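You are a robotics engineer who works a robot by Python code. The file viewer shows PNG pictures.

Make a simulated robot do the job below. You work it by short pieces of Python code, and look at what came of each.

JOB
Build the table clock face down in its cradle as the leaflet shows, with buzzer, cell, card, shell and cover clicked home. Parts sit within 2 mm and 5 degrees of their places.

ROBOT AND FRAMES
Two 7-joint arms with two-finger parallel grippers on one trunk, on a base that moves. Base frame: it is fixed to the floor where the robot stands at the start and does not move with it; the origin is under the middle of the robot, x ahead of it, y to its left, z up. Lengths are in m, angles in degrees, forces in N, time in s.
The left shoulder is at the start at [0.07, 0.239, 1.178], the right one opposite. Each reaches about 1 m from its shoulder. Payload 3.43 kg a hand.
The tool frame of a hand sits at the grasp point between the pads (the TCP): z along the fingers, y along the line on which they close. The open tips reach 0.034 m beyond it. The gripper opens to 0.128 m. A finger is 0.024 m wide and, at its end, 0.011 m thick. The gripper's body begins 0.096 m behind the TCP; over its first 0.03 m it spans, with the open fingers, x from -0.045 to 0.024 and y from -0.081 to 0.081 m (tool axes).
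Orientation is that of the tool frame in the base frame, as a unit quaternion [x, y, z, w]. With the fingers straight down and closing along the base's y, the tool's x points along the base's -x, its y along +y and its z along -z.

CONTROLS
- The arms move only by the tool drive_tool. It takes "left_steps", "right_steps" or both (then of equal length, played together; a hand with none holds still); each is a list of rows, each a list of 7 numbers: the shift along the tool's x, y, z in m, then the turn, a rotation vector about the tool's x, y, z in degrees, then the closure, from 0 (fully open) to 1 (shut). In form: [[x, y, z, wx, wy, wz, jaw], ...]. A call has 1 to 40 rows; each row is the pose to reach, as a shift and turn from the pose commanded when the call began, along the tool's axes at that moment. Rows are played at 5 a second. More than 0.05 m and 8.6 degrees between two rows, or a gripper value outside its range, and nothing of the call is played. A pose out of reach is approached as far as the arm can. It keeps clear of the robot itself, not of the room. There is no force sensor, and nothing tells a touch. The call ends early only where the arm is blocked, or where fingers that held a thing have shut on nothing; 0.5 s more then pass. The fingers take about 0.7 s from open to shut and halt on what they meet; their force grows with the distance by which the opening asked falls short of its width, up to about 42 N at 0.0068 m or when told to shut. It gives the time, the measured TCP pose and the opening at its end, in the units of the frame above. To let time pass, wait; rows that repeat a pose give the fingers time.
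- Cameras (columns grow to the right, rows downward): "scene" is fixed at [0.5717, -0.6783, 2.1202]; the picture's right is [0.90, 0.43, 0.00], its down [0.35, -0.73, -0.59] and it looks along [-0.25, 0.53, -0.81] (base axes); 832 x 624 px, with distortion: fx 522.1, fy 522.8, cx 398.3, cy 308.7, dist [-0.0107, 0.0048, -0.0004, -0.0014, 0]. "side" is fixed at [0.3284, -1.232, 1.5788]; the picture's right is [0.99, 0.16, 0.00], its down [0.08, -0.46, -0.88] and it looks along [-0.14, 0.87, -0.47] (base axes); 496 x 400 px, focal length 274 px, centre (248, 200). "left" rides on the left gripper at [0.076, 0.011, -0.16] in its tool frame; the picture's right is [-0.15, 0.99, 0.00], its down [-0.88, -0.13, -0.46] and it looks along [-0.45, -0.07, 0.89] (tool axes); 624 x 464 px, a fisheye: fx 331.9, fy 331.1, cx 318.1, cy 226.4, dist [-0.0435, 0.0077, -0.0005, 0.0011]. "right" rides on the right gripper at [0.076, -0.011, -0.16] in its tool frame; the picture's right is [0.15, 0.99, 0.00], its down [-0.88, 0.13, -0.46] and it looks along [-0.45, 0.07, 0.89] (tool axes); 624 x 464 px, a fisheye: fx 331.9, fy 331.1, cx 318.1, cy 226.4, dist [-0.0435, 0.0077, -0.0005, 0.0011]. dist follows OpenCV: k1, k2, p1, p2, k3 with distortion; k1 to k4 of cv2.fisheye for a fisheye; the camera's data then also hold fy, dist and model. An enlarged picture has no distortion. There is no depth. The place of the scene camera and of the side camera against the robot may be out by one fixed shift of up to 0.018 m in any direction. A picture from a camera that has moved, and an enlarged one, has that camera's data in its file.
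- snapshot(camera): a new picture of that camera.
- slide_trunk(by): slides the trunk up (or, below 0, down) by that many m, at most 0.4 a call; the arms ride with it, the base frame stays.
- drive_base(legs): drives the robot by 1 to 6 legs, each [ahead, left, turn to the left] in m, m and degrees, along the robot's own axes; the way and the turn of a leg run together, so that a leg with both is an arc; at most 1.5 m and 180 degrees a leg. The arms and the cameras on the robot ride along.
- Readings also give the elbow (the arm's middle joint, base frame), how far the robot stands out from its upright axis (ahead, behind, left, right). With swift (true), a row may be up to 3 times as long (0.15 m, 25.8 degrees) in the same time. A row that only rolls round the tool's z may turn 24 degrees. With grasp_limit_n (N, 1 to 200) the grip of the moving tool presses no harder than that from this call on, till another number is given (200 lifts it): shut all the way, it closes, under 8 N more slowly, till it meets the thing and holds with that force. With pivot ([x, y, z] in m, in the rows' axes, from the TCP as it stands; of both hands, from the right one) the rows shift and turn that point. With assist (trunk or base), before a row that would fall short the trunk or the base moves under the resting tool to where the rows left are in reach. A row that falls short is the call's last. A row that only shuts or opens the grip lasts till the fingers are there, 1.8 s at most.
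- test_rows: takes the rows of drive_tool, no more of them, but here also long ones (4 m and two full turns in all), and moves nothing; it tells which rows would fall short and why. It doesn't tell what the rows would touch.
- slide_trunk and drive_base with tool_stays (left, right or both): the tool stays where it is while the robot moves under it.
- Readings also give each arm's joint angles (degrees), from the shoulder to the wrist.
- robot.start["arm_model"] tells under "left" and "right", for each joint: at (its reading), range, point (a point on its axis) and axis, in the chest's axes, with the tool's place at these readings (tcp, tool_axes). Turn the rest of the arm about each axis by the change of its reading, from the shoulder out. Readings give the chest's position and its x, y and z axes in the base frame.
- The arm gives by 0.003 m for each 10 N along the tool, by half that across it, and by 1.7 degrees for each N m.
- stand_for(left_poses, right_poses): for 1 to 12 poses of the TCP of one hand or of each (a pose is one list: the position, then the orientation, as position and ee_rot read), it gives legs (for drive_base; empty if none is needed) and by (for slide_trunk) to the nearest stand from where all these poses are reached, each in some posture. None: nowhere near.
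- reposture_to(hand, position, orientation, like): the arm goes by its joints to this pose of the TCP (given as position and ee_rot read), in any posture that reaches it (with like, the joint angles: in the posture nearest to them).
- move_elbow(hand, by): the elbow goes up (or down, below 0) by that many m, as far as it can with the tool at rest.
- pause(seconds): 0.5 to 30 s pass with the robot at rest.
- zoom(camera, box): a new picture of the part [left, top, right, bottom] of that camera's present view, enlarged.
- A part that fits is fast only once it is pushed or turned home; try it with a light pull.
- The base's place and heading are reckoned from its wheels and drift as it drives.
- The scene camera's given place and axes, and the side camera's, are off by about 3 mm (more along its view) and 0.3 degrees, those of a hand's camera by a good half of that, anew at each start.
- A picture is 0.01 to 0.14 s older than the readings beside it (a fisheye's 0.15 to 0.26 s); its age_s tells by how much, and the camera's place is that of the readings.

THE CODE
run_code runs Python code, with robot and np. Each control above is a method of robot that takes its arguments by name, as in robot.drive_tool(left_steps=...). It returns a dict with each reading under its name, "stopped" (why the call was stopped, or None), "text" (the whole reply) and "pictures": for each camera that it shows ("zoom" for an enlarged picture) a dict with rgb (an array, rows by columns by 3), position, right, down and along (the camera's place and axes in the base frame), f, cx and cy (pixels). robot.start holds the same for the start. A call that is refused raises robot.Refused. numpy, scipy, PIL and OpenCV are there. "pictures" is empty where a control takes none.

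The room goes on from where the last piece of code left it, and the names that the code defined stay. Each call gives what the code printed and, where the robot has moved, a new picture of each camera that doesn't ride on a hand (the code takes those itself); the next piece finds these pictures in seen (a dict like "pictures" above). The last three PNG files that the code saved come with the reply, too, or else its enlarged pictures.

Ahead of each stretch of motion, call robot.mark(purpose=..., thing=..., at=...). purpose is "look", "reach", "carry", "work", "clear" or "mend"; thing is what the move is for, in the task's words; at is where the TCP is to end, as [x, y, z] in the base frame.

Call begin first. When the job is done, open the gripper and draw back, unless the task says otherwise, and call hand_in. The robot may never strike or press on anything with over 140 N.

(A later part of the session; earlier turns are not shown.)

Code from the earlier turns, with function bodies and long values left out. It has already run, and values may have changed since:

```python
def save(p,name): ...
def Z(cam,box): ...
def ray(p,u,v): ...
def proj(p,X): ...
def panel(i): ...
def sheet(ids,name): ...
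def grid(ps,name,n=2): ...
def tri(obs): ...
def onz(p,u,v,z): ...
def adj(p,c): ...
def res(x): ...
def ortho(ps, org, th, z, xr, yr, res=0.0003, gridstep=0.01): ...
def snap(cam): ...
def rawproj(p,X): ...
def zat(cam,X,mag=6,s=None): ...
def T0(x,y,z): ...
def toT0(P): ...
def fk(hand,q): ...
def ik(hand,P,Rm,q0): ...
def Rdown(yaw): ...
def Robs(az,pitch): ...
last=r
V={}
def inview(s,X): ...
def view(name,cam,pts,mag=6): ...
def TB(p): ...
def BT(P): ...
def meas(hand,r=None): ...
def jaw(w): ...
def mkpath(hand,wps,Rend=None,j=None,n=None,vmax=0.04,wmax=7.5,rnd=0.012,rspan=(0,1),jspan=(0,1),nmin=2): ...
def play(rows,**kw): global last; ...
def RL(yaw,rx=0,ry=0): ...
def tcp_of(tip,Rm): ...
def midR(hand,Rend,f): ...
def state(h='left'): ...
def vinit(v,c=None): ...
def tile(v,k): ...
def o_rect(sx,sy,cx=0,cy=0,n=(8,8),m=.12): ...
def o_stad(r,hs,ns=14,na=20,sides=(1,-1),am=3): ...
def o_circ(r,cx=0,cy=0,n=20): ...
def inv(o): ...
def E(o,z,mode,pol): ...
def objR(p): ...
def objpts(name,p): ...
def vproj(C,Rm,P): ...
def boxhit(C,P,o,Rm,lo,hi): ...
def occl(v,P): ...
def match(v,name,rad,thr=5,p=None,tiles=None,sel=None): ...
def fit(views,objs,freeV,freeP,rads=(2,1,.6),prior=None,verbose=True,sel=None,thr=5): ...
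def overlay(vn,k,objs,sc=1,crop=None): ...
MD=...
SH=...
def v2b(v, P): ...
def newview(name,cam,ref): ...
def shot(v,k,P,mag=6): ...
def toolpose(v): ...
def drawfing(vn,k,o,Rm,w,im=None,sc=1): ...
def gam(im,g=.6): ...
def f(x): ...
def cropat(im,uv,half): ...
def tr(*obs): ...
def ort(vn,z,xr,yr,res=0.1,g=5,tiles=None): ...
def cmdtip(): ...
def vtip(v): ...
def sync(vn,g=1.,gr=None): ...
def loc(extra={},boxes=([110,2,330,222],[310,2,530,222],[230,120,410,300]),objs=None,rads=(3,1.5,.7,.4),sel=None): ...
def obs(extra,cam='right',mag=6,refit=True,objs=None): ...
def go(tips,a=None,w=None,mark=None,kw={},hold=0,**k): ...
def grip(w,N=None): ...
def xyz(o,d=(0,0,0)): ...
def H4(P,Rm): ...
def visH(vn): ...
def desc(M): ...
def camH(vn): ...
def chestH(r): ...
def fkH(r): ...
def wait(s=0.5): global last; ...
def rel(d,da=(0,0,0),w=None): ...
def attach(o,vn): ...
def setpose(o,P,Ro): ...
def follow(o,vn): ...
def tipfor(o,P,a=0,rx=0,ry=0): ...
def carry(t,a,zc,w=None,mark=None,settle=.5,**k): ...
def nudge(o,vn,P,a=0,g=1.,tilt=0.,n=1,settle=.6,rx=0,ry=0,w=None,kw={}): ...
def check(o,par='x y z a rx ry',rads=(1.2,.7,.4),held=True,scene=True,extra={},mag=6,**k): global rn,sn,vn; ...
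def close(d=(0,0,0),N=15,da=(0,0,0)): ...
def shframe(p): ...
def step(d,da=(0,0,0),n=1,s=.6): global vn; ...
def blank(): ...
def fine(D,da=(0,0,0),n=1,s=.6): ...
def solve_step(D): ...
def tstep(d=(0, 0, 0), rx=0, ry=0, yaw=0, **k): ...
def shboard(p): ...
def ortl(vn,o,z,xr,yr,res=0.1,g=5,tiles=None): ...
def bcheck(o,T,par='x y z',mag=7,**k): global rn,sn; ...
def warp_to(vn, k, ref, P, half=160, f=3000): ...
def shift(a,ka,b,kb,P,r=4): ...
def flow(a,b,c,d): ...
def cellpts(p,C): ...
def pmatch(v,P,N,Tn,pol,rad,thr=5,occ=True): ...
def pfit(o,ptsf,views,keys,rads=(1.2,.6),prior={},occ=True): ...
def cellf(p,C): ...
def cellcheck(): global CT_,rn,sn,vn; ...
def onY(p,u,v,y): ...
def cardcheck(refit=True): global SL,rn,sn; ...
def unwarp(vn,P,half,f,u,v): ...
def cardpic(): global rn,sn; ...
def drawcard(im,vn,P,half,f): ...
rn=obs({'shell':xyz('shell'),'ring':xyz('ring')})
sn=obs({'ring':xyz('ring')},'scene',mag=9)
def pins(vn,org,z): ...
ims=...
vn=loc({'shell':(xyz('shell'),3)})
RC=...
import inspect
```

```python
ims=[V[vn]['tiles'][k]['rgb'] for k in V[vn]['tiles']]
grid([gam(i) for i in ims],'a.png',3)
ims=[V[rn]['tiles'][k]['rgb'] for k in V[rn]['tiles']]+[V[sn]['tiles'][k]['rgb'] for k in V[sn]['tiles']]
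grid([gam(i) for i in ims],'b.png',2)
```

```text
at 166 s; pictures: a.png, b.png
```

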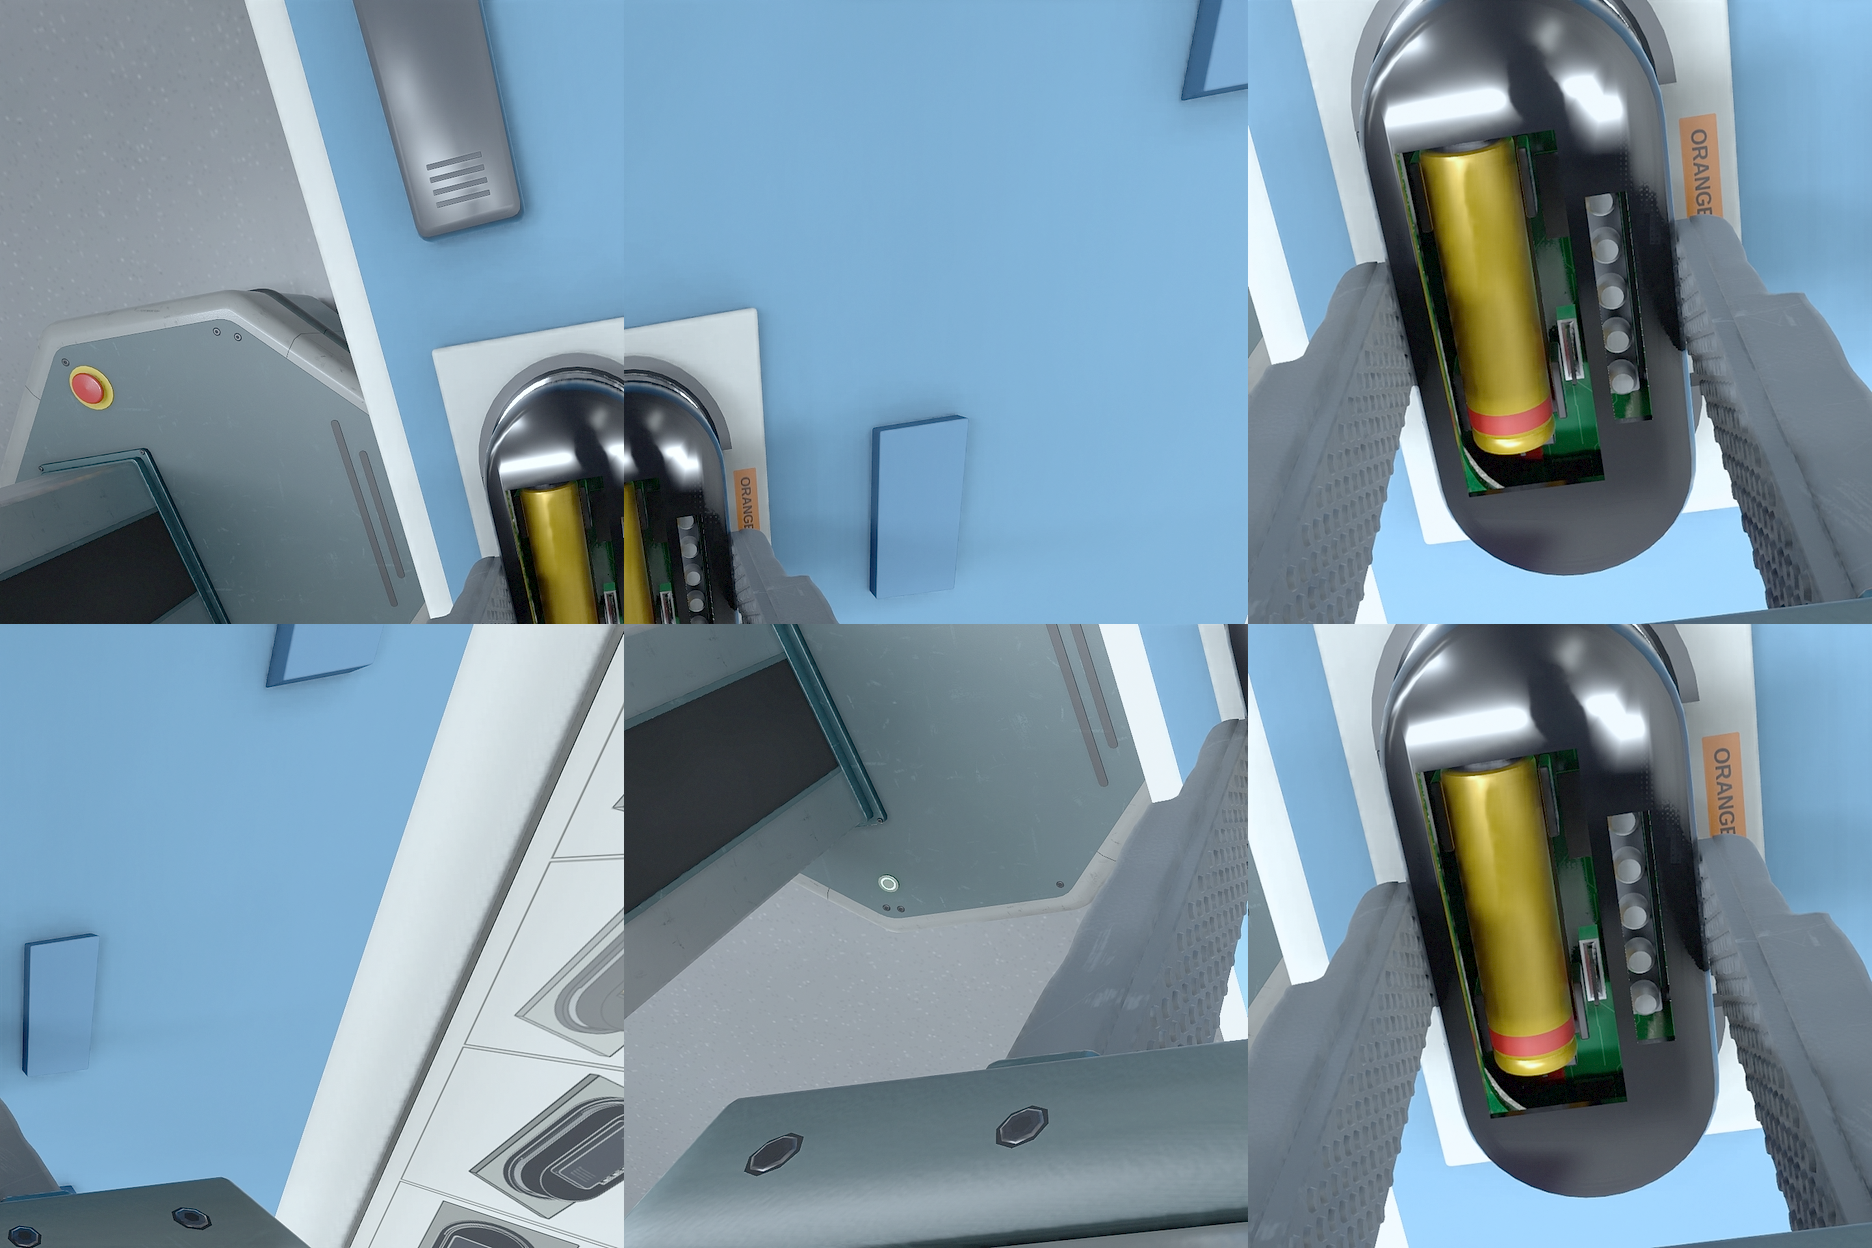

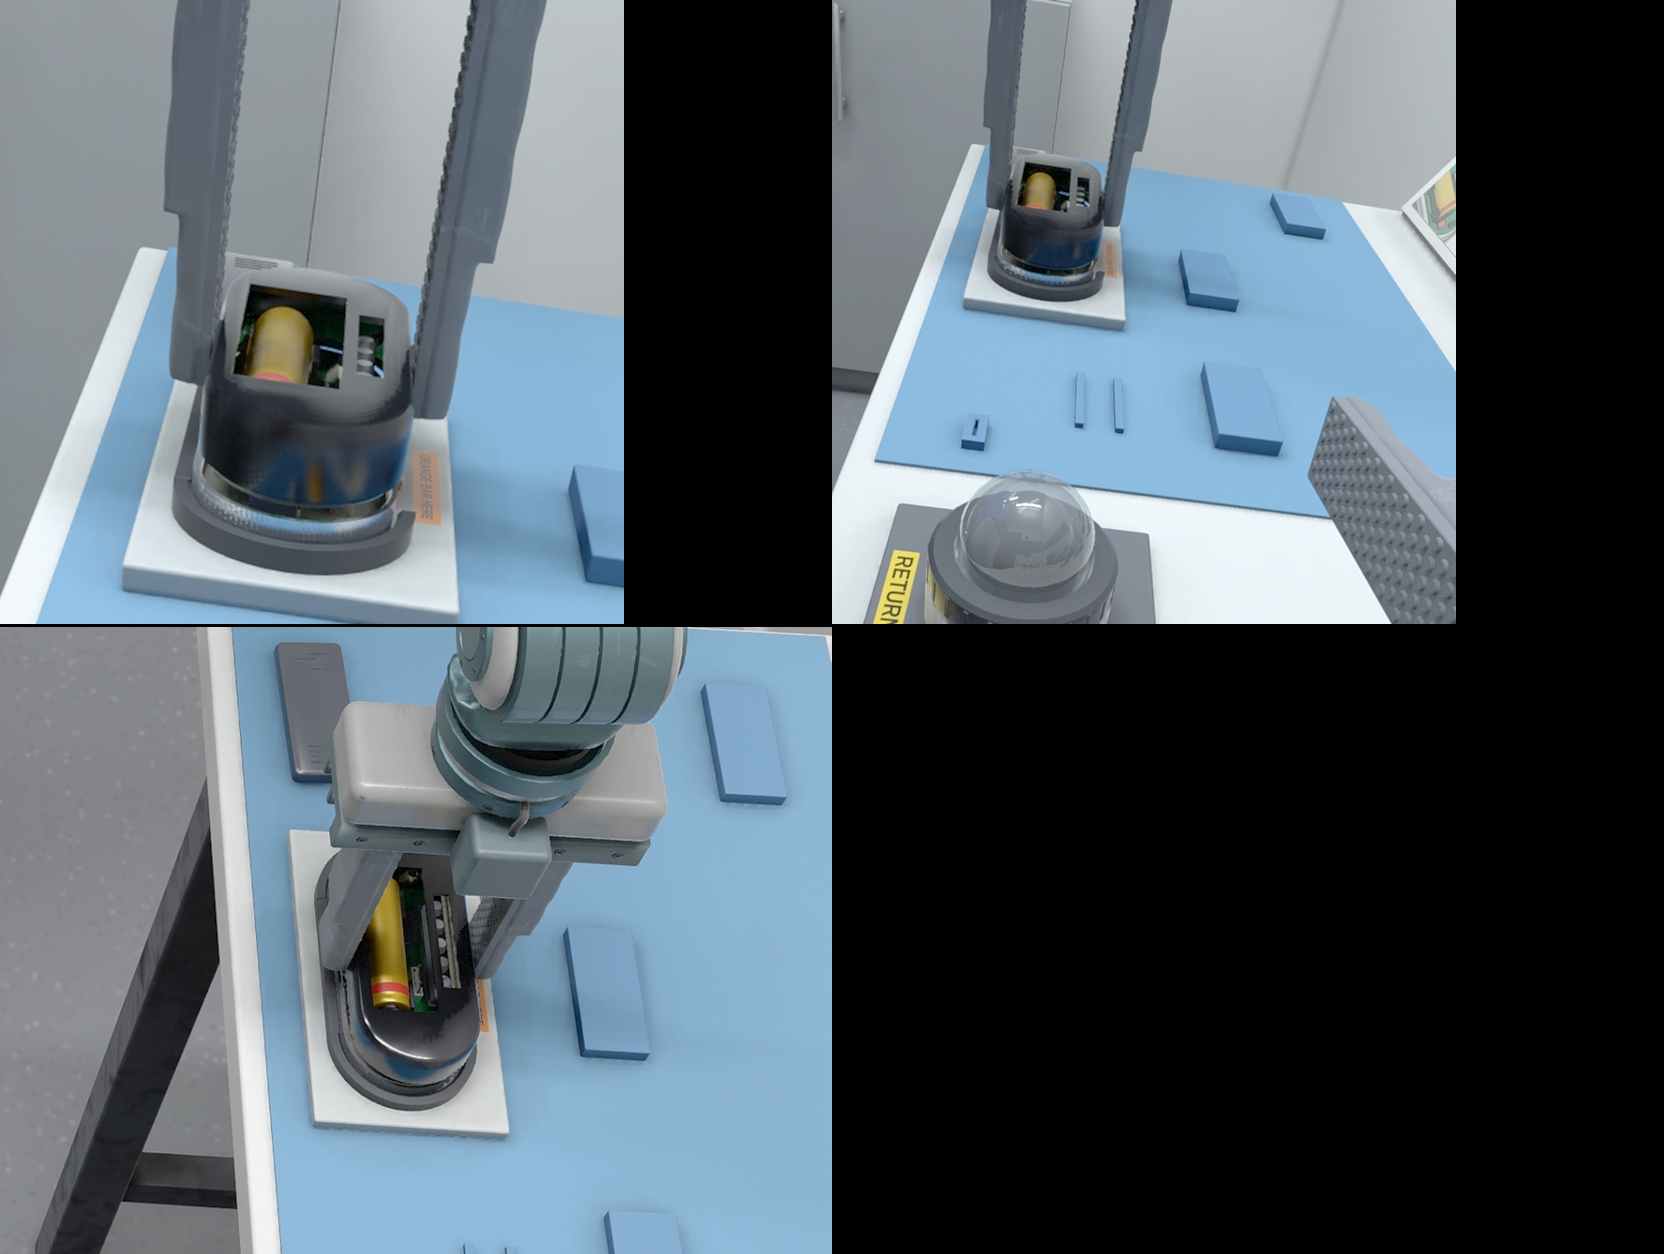

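```python
step((-.6,1.1,-2.3))
check('shell')
print('bottom - ring',(xyz('shell',(0,0,-23.05))-RC).round(2))
grid([gam(V[rn]['tiles']['shell']['rgb']),gam(V[vn]['tiles']['w2']['rgb'])],'a.png',2)
```

```text
L199 n134 0.07px
L199 tip [ 59.97 213.26  30.02] ang [-89.72  -0.01   0.05] | minus cmd [ 0.17 -1.75 -1.51] [ 0.27 -0.07 -0.21] sd [0.04 0.09 0.11] read [ 58.7 212.4  29.9] w 0.0549 t 167.6
asked [-0.6  1.1 -2.3] got [-0.22  1.32 -2.51] [ 0.    0.01 -0.02]
L200 n134 0.07px
L200 tip [ 59.97 213.27  30.03] ang [-89.73  -0.02   0.05] | minus cmd [ 0.17 -1.74 -1.51] [ 0.27 -0.08 -0.21] sd [0.04 0.09 0.11] read [ 58.7 212.4  29.9] w 0.0549 t 167.6
R201 drift at cradle [-0.06  0.05 -0.05]
L200 n55 0.18px | R201 n29 0.36px | S202 n31 0.18px
shell x=59.92(0.05) y=212.84(0.05) z=44.17(0.07) a=0.11(0.07) rx=0.09(0.08) ry=-0.56(0.32)
in hand [-0.07 -0.43 14.15] [ 0.1  -0.61 -0.17]
bottom - ring [0.57 0.3  1.16]
at 168 s; pictures: scene, side, a.png
```

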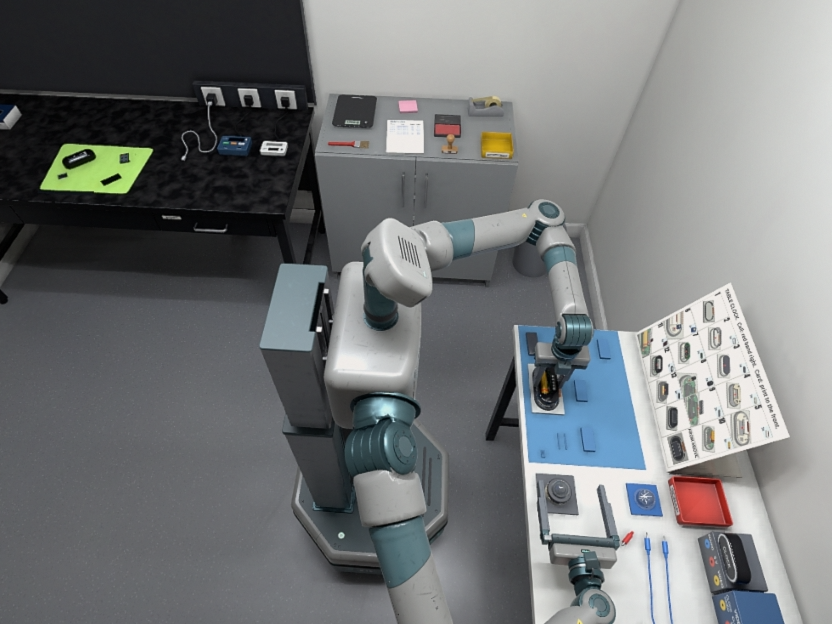

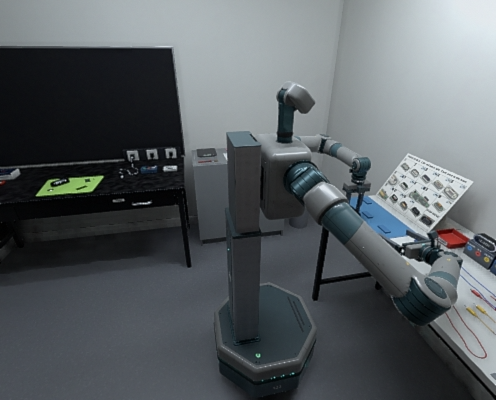

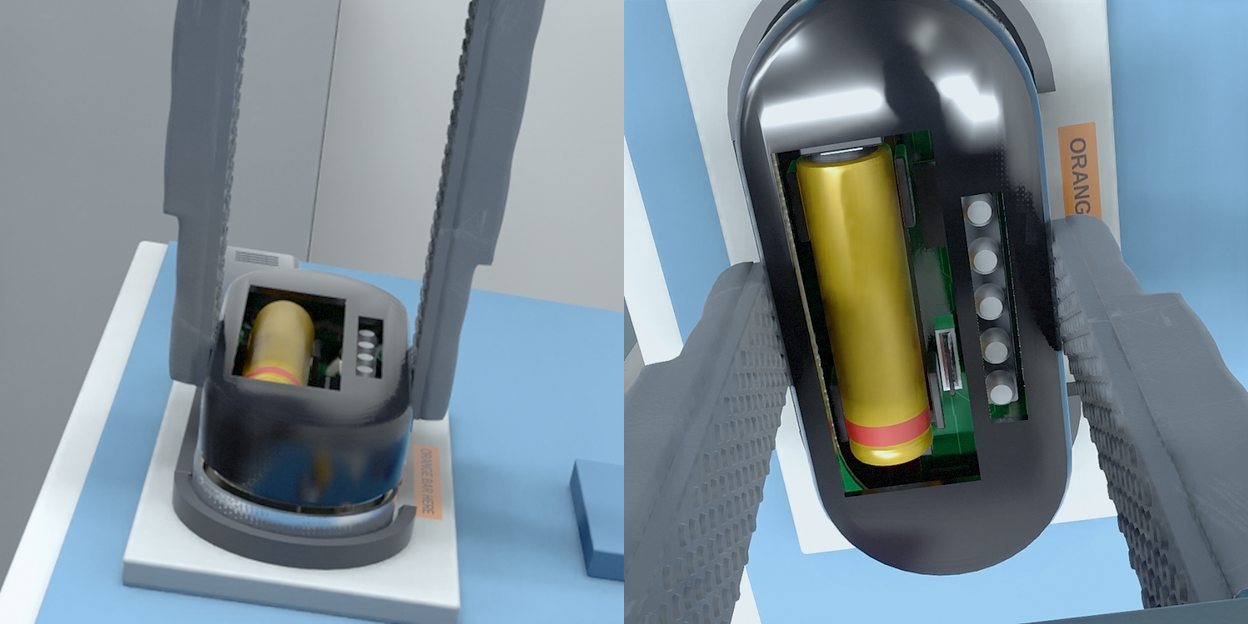

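```python
robot.mark(purpose='work',thing='shell',at=tcp_of([60,212.8,26],RL(-90)).tolist())
rn0=rn;vn0=vn
step((0,-.3,-3),n=2)
check('shell')
print('bottom - ring',(xyz('shell',(0,0,-23.05))-RC).round(2))
P=[60,152,20]
grid([gam(V[rn]['tiles']['shell']['rgb']),gam(V[vn]['tiles']['w2']['rgb']),gam(warp_to(rn0,'shell',rn0,P,310,5000)),gam(warp_to(rn,'shell',rn,P,310,5000))],'a.png',2)
```

```text
L203 n133 0.07px
L203 tip [ 59.77 213.33  27.44] ang [-89.71  -0.03   0.06] | minus cmd [-0.04 -1.38 -1.09] [ 0.28 -0.09 -0.19] sd [0.04 0.09 0.11] read [ 58.9 213.2  27.9] w 0.0549 t 169.0
asked [ 0.  -0.3 -3. ] got [-0.21  0.06 -2.59] [ 0.01 -0.01  0.01]
L204 n133 0.07px
L204 tip [ 59.77 213.32  27.44] ang [-89.71  -0.03   0.06] | minus cmd [-0.04 -1.39 -1.09] [ 0.28 -0.09 -0.19] sd [0.04 0.09 0.11] read [ 58.9 213.2  27.9] w 0.0549 t 169.0
R205 drift at cradle [ 0.05 -0.01  0.02]
L204 n53 0.16px | R205 n21 0.14px | S206 n32 0.28px
shell x=59.82(0.06) y=212.97(0.05) z=41.74(0.08) a=0.12(0.07) rx=0.11(0.08) ry=0.13(0.37)
in hand [ 0.04 -0.36 14.3 ] [ 0.13  0.07 -0.16]
bottom - ring [ 0.19  0.44 -1.28]
at 169 s; pictures: scene, side, a.png
```

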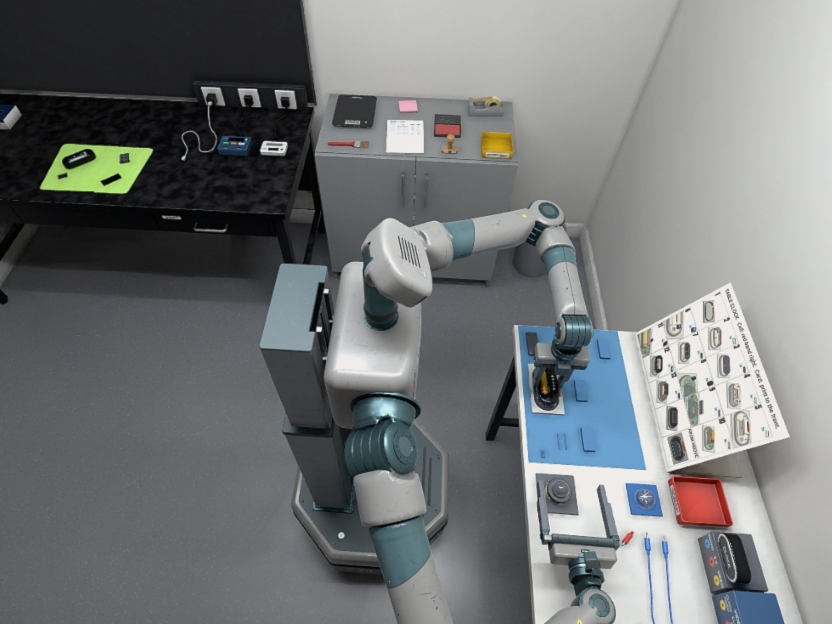

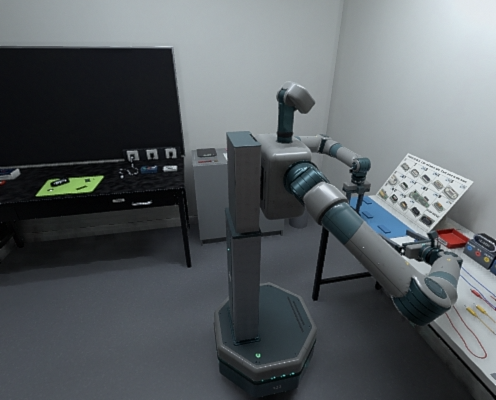

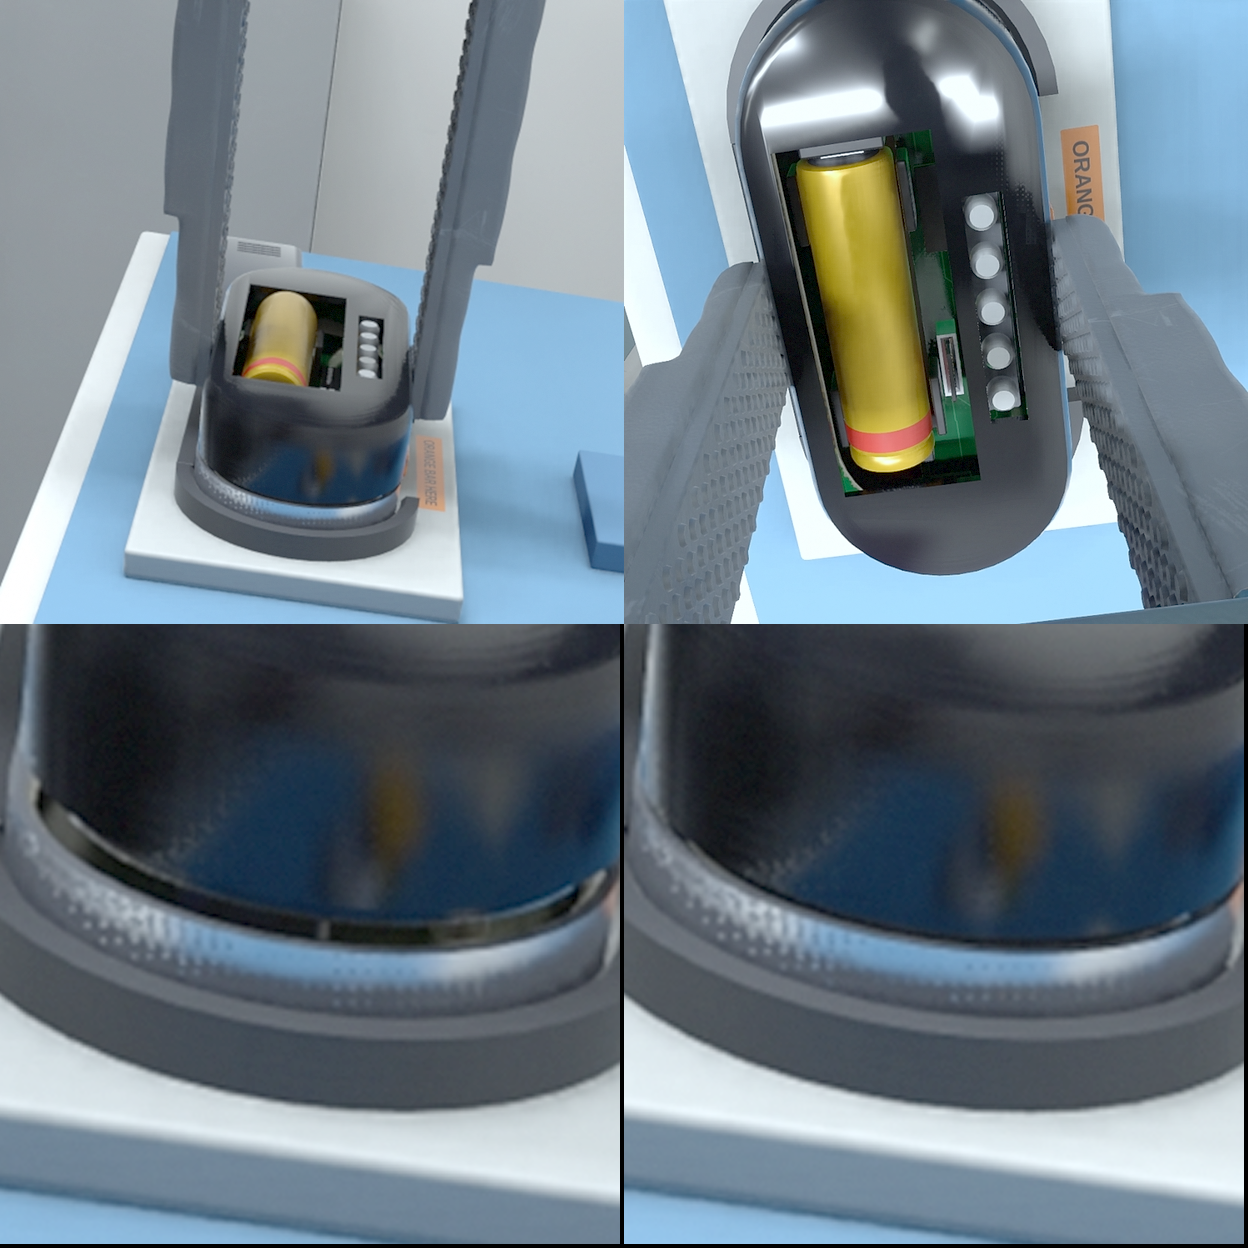

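```python
rn0=rn;vn0=vn
step((0,-.2,-4),n=3)
check('shell')
print('bottom - ring',(xyz('shell',(0,0,-23.05))-RC).round(2))
P=[60,152,20]
grid([gam(V[rn]['tiles']['shell']['rgb']),gam(V[vn]['tiles']['w2']['rgb']),gam(warp_to(rn0,'shell',rn0,P,310,5000)),gam(warp_to(rn,'shell',rn,P,310,5000))],'a.png',2)
```

```text
L207 n135 0.08px
L207 tip [ 59.61 212.97  26.02] ang [-89.73  -0.06   0.2 ] | minus cmd [-0.2  -1.54  1.49] [ 0.26 -0.12 -0.05] sd [0.04 0.08 0.11] read [ 59.4 213.2  26.1] w 0.0549 t 170.5
asked [ 0.  -0.2 -4. ] got [-0.16 -0.36 -1.42] [-0.02 -0.03  0.14]
L208 n135 0.09px
L208 tip [ 59.61 212.96  26.02] ang [-89.73  -0.06   0.2 ] | minus cmd [-0.2  -1.55  1.49] [ 0.26 -0.12 -0.05] sd [0.04 0.08 0.11] read [ 59.4 213.2  26.1] w 0.0549 t 170.5
R209 drift at cradle [ 0.1   0.14 -0.03]
L208 n56 0.20px | R209 n20 0.17px | S210 n32 0.10px
shell x=59.67(0.06) y=212.59(0.05) z=40.28(0.08) a=0.09(0.07) rx=0.10(0.08) ry=0.14(0.36)
in hand [ 0.01 -0.39 14.26] [ 0.15 -0.06 -0.18]
bottom - ring [ 0.03  0.05 -2.74]
at 171 s; pictures: scene, side, a.png
```

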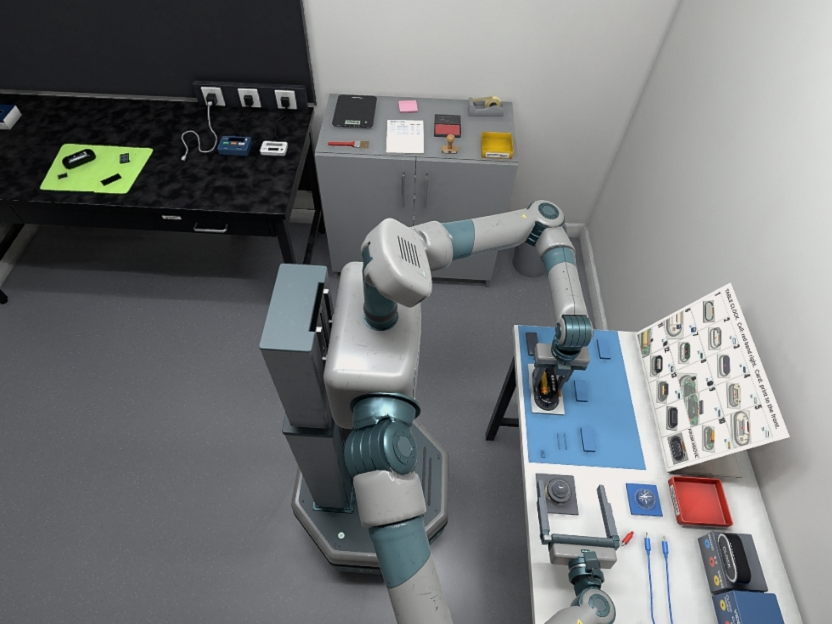

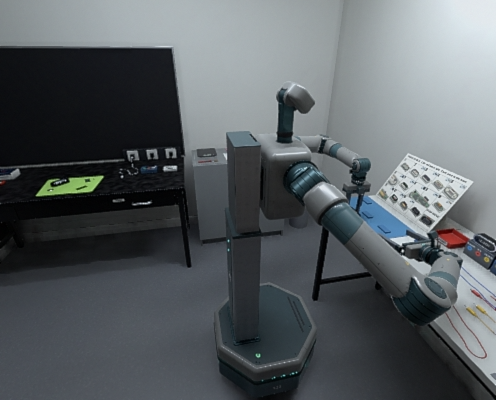

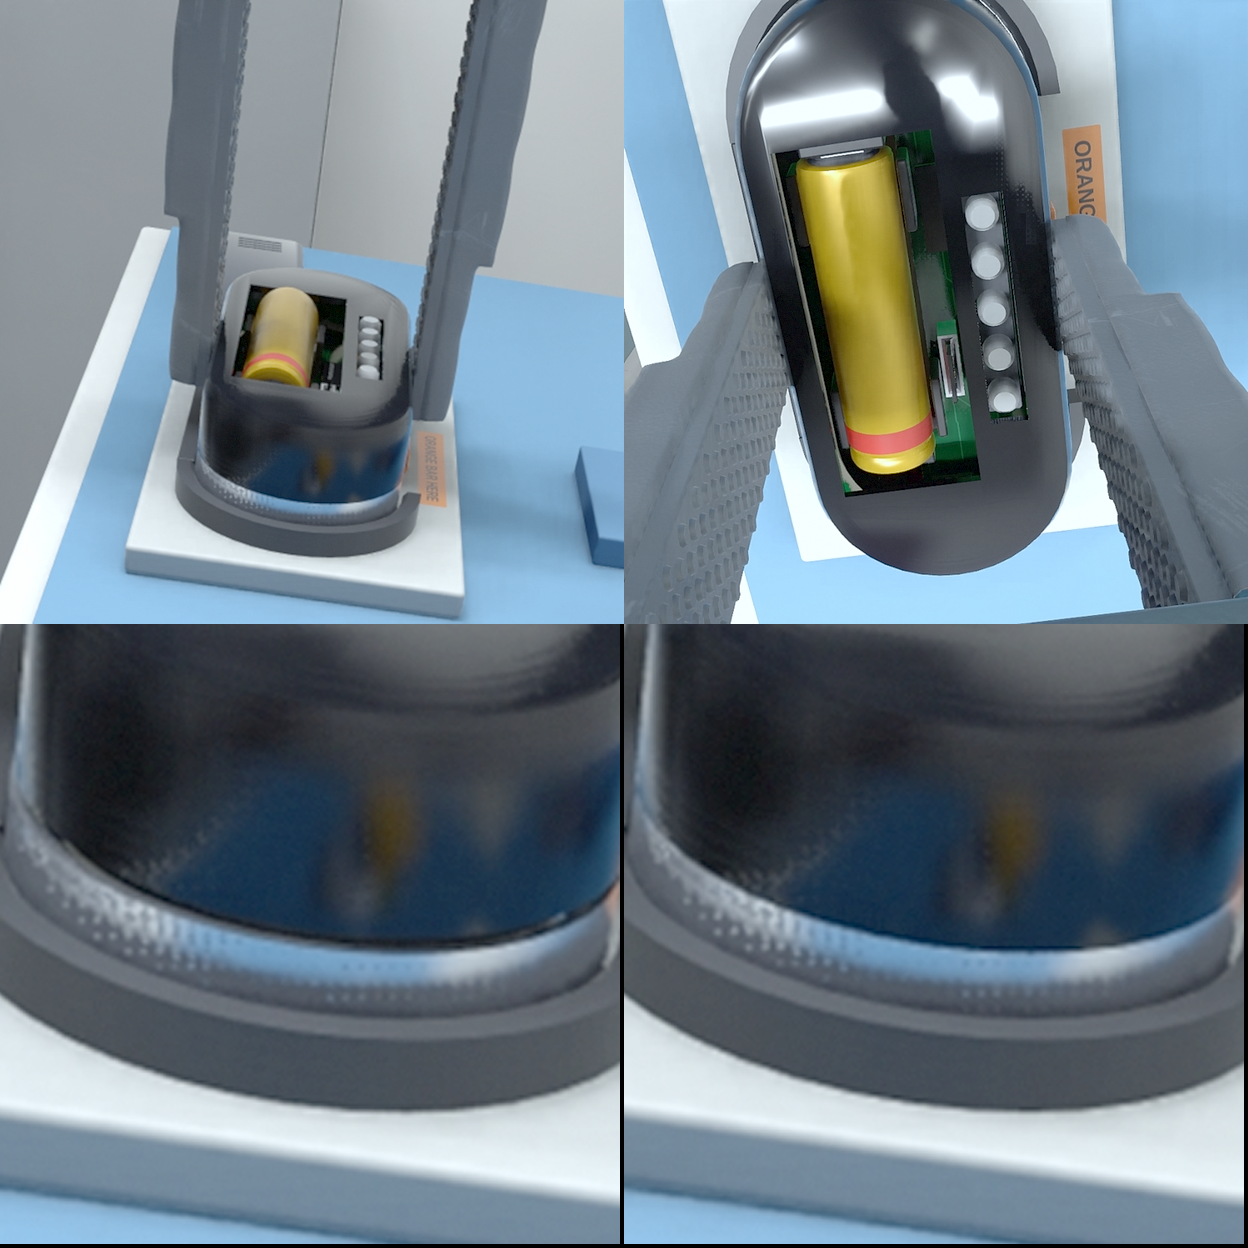

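```python
rn0=rn;vn0=vn
step((0,0,-3.2),n=2)
check('shell')
print('bottom - ring',(xyz('shell',(0,0,-23.05))-RC).round(2))
P=[60,152,20]
grid([gam(V[rn]['tiles']['shell']['rgb']),gam(V[vn]['tiles']['w2']['rgb']),gam(warp_to(rn0,'shell',rn0,P,310,5000)),gam(warp_to(rn,'shell',rn,P,310,5000))],'a.png',2)
```

```text
L211 n135 0.08px
L211 tip [ 59.62 212.95  26.01] ang [-89.73  -0.05   0.2 ] | minus cmd [-0.18 -1.56  4.67] [ 0.27 -0.11 -0.05] sd [0.04 0.08 0.11] read [ 59.4 213.2  26.1] w 0.0549 t 171.6
asked [ 0.   0.  -3.2] got [ 0.01 -0.01 -0.02] [0.01 0.01 0.  ]
L212 n135 0.08px
L212 tip [ 59.62 212.95  26.  ] ang [-89.73  -0.05   0.2 ] | minus cmd [-0.18 -1.56  4.67] [ 0.27 -0.11 -0.05] sd [0.04 0.08 0.11] read [ 59.4 213.2  26.1] w 0.0549 t 171.6
R213 drift at cradle [ 0.21 -0.06 -0.  ]
L212 n56 0.18px | R213 n20 0.11px | S214 n32 0.22px
shell x=59.71(0.06) y=212.60(0.05) z=40.31(0.08) a=0.09(0.07) rx=0.10(0.08) ry=0.29(0.37)
in hand [ 0.03 -0.36 14.3 ] [ 0.14  0.09 -0.18]
bottom - ring [ 0.02  0.07 -2.71]
at 172 s; pictures: scene, side, a.png
```

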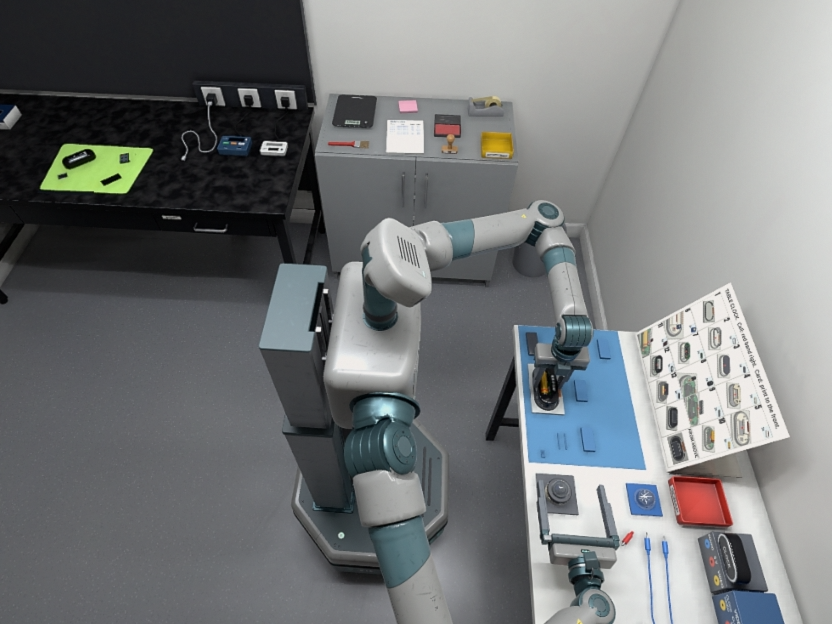

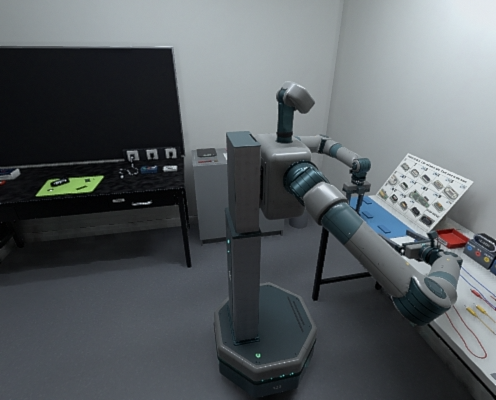

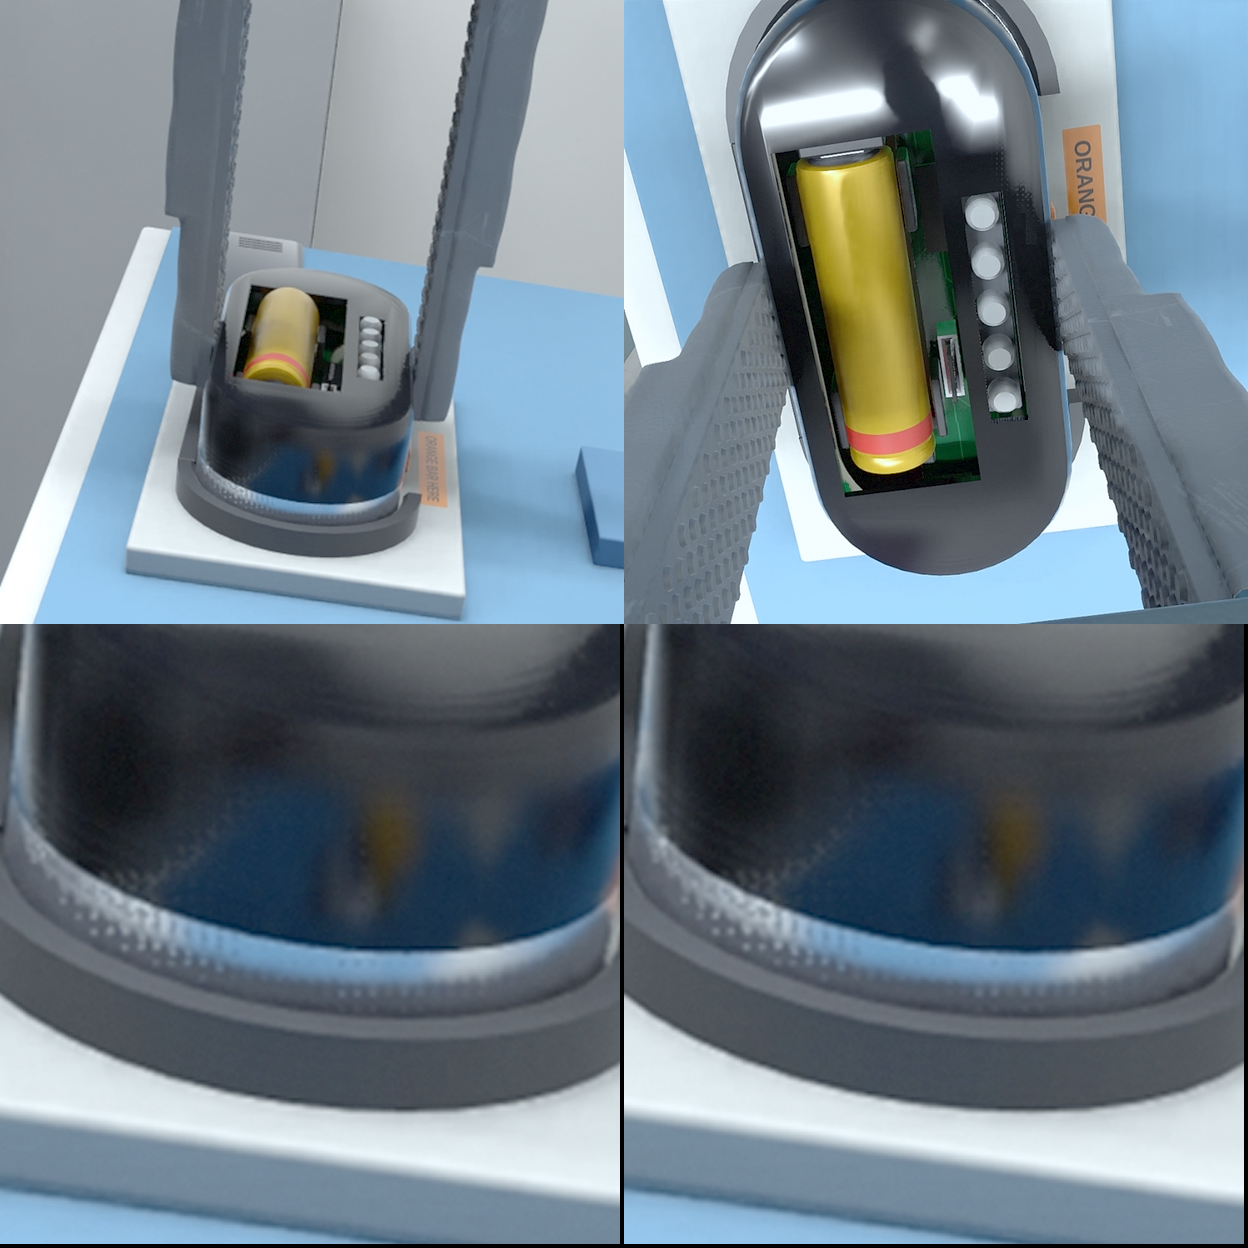

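```python
rn0=rn;vn0=vn;SHOME=dict(MD['shell']);vnS=vn;rnS=rn;snS=sn
play(dict(left=[rel((0,0,3)),rel((0,0,6)),rel((.3,-.3,7.8))]));wait(.6)
check('shell')
print('shell moved',(xyz('shell')-[SHOME[k] for k in 'xyz']).round(2))
P=[60,152,20]
grid([gam(V[rn]['tiles']['shell']['rgb']),gam(V[vn]['tiles']['w2']['rgb']),gam(warp_to(rn0,'shell',rn0,P,310,5000)),gam(warp_to(rn,'shell',rn,P,310,5000))],'a.png',2)
```

```text
L215 n133 0.07px
L215 tip [ 60.37 212.28  27.85] ang [-89.71   0.     0.12] | minus cmd [ 0.26 -1.93 -1.28] [ 0.28 -0.06 -0.13] sd [0.04 0.09 0.11] read [ 60.1 212.2  28.5] w 0.0549 t 173.2
R216 drift at cradle [-0.36 -0.1  -0.07]
L215 n56 0.17px | R216 n20 0.21px | S217 n34 0.17px
shell x=60.38(0.05) y=211.88(0.05) z=42.05(0.08) a=0.11(0.07) rx=0.18(0.09) ry=0.00(0.35)
in hand [-0.02 -0.4  14.2 ] [ 0.18 -0.12 -0.17]
shell moved [ 0.67 -0.72  1.74]
at 173 s; pictures: scene, side, a.png
```

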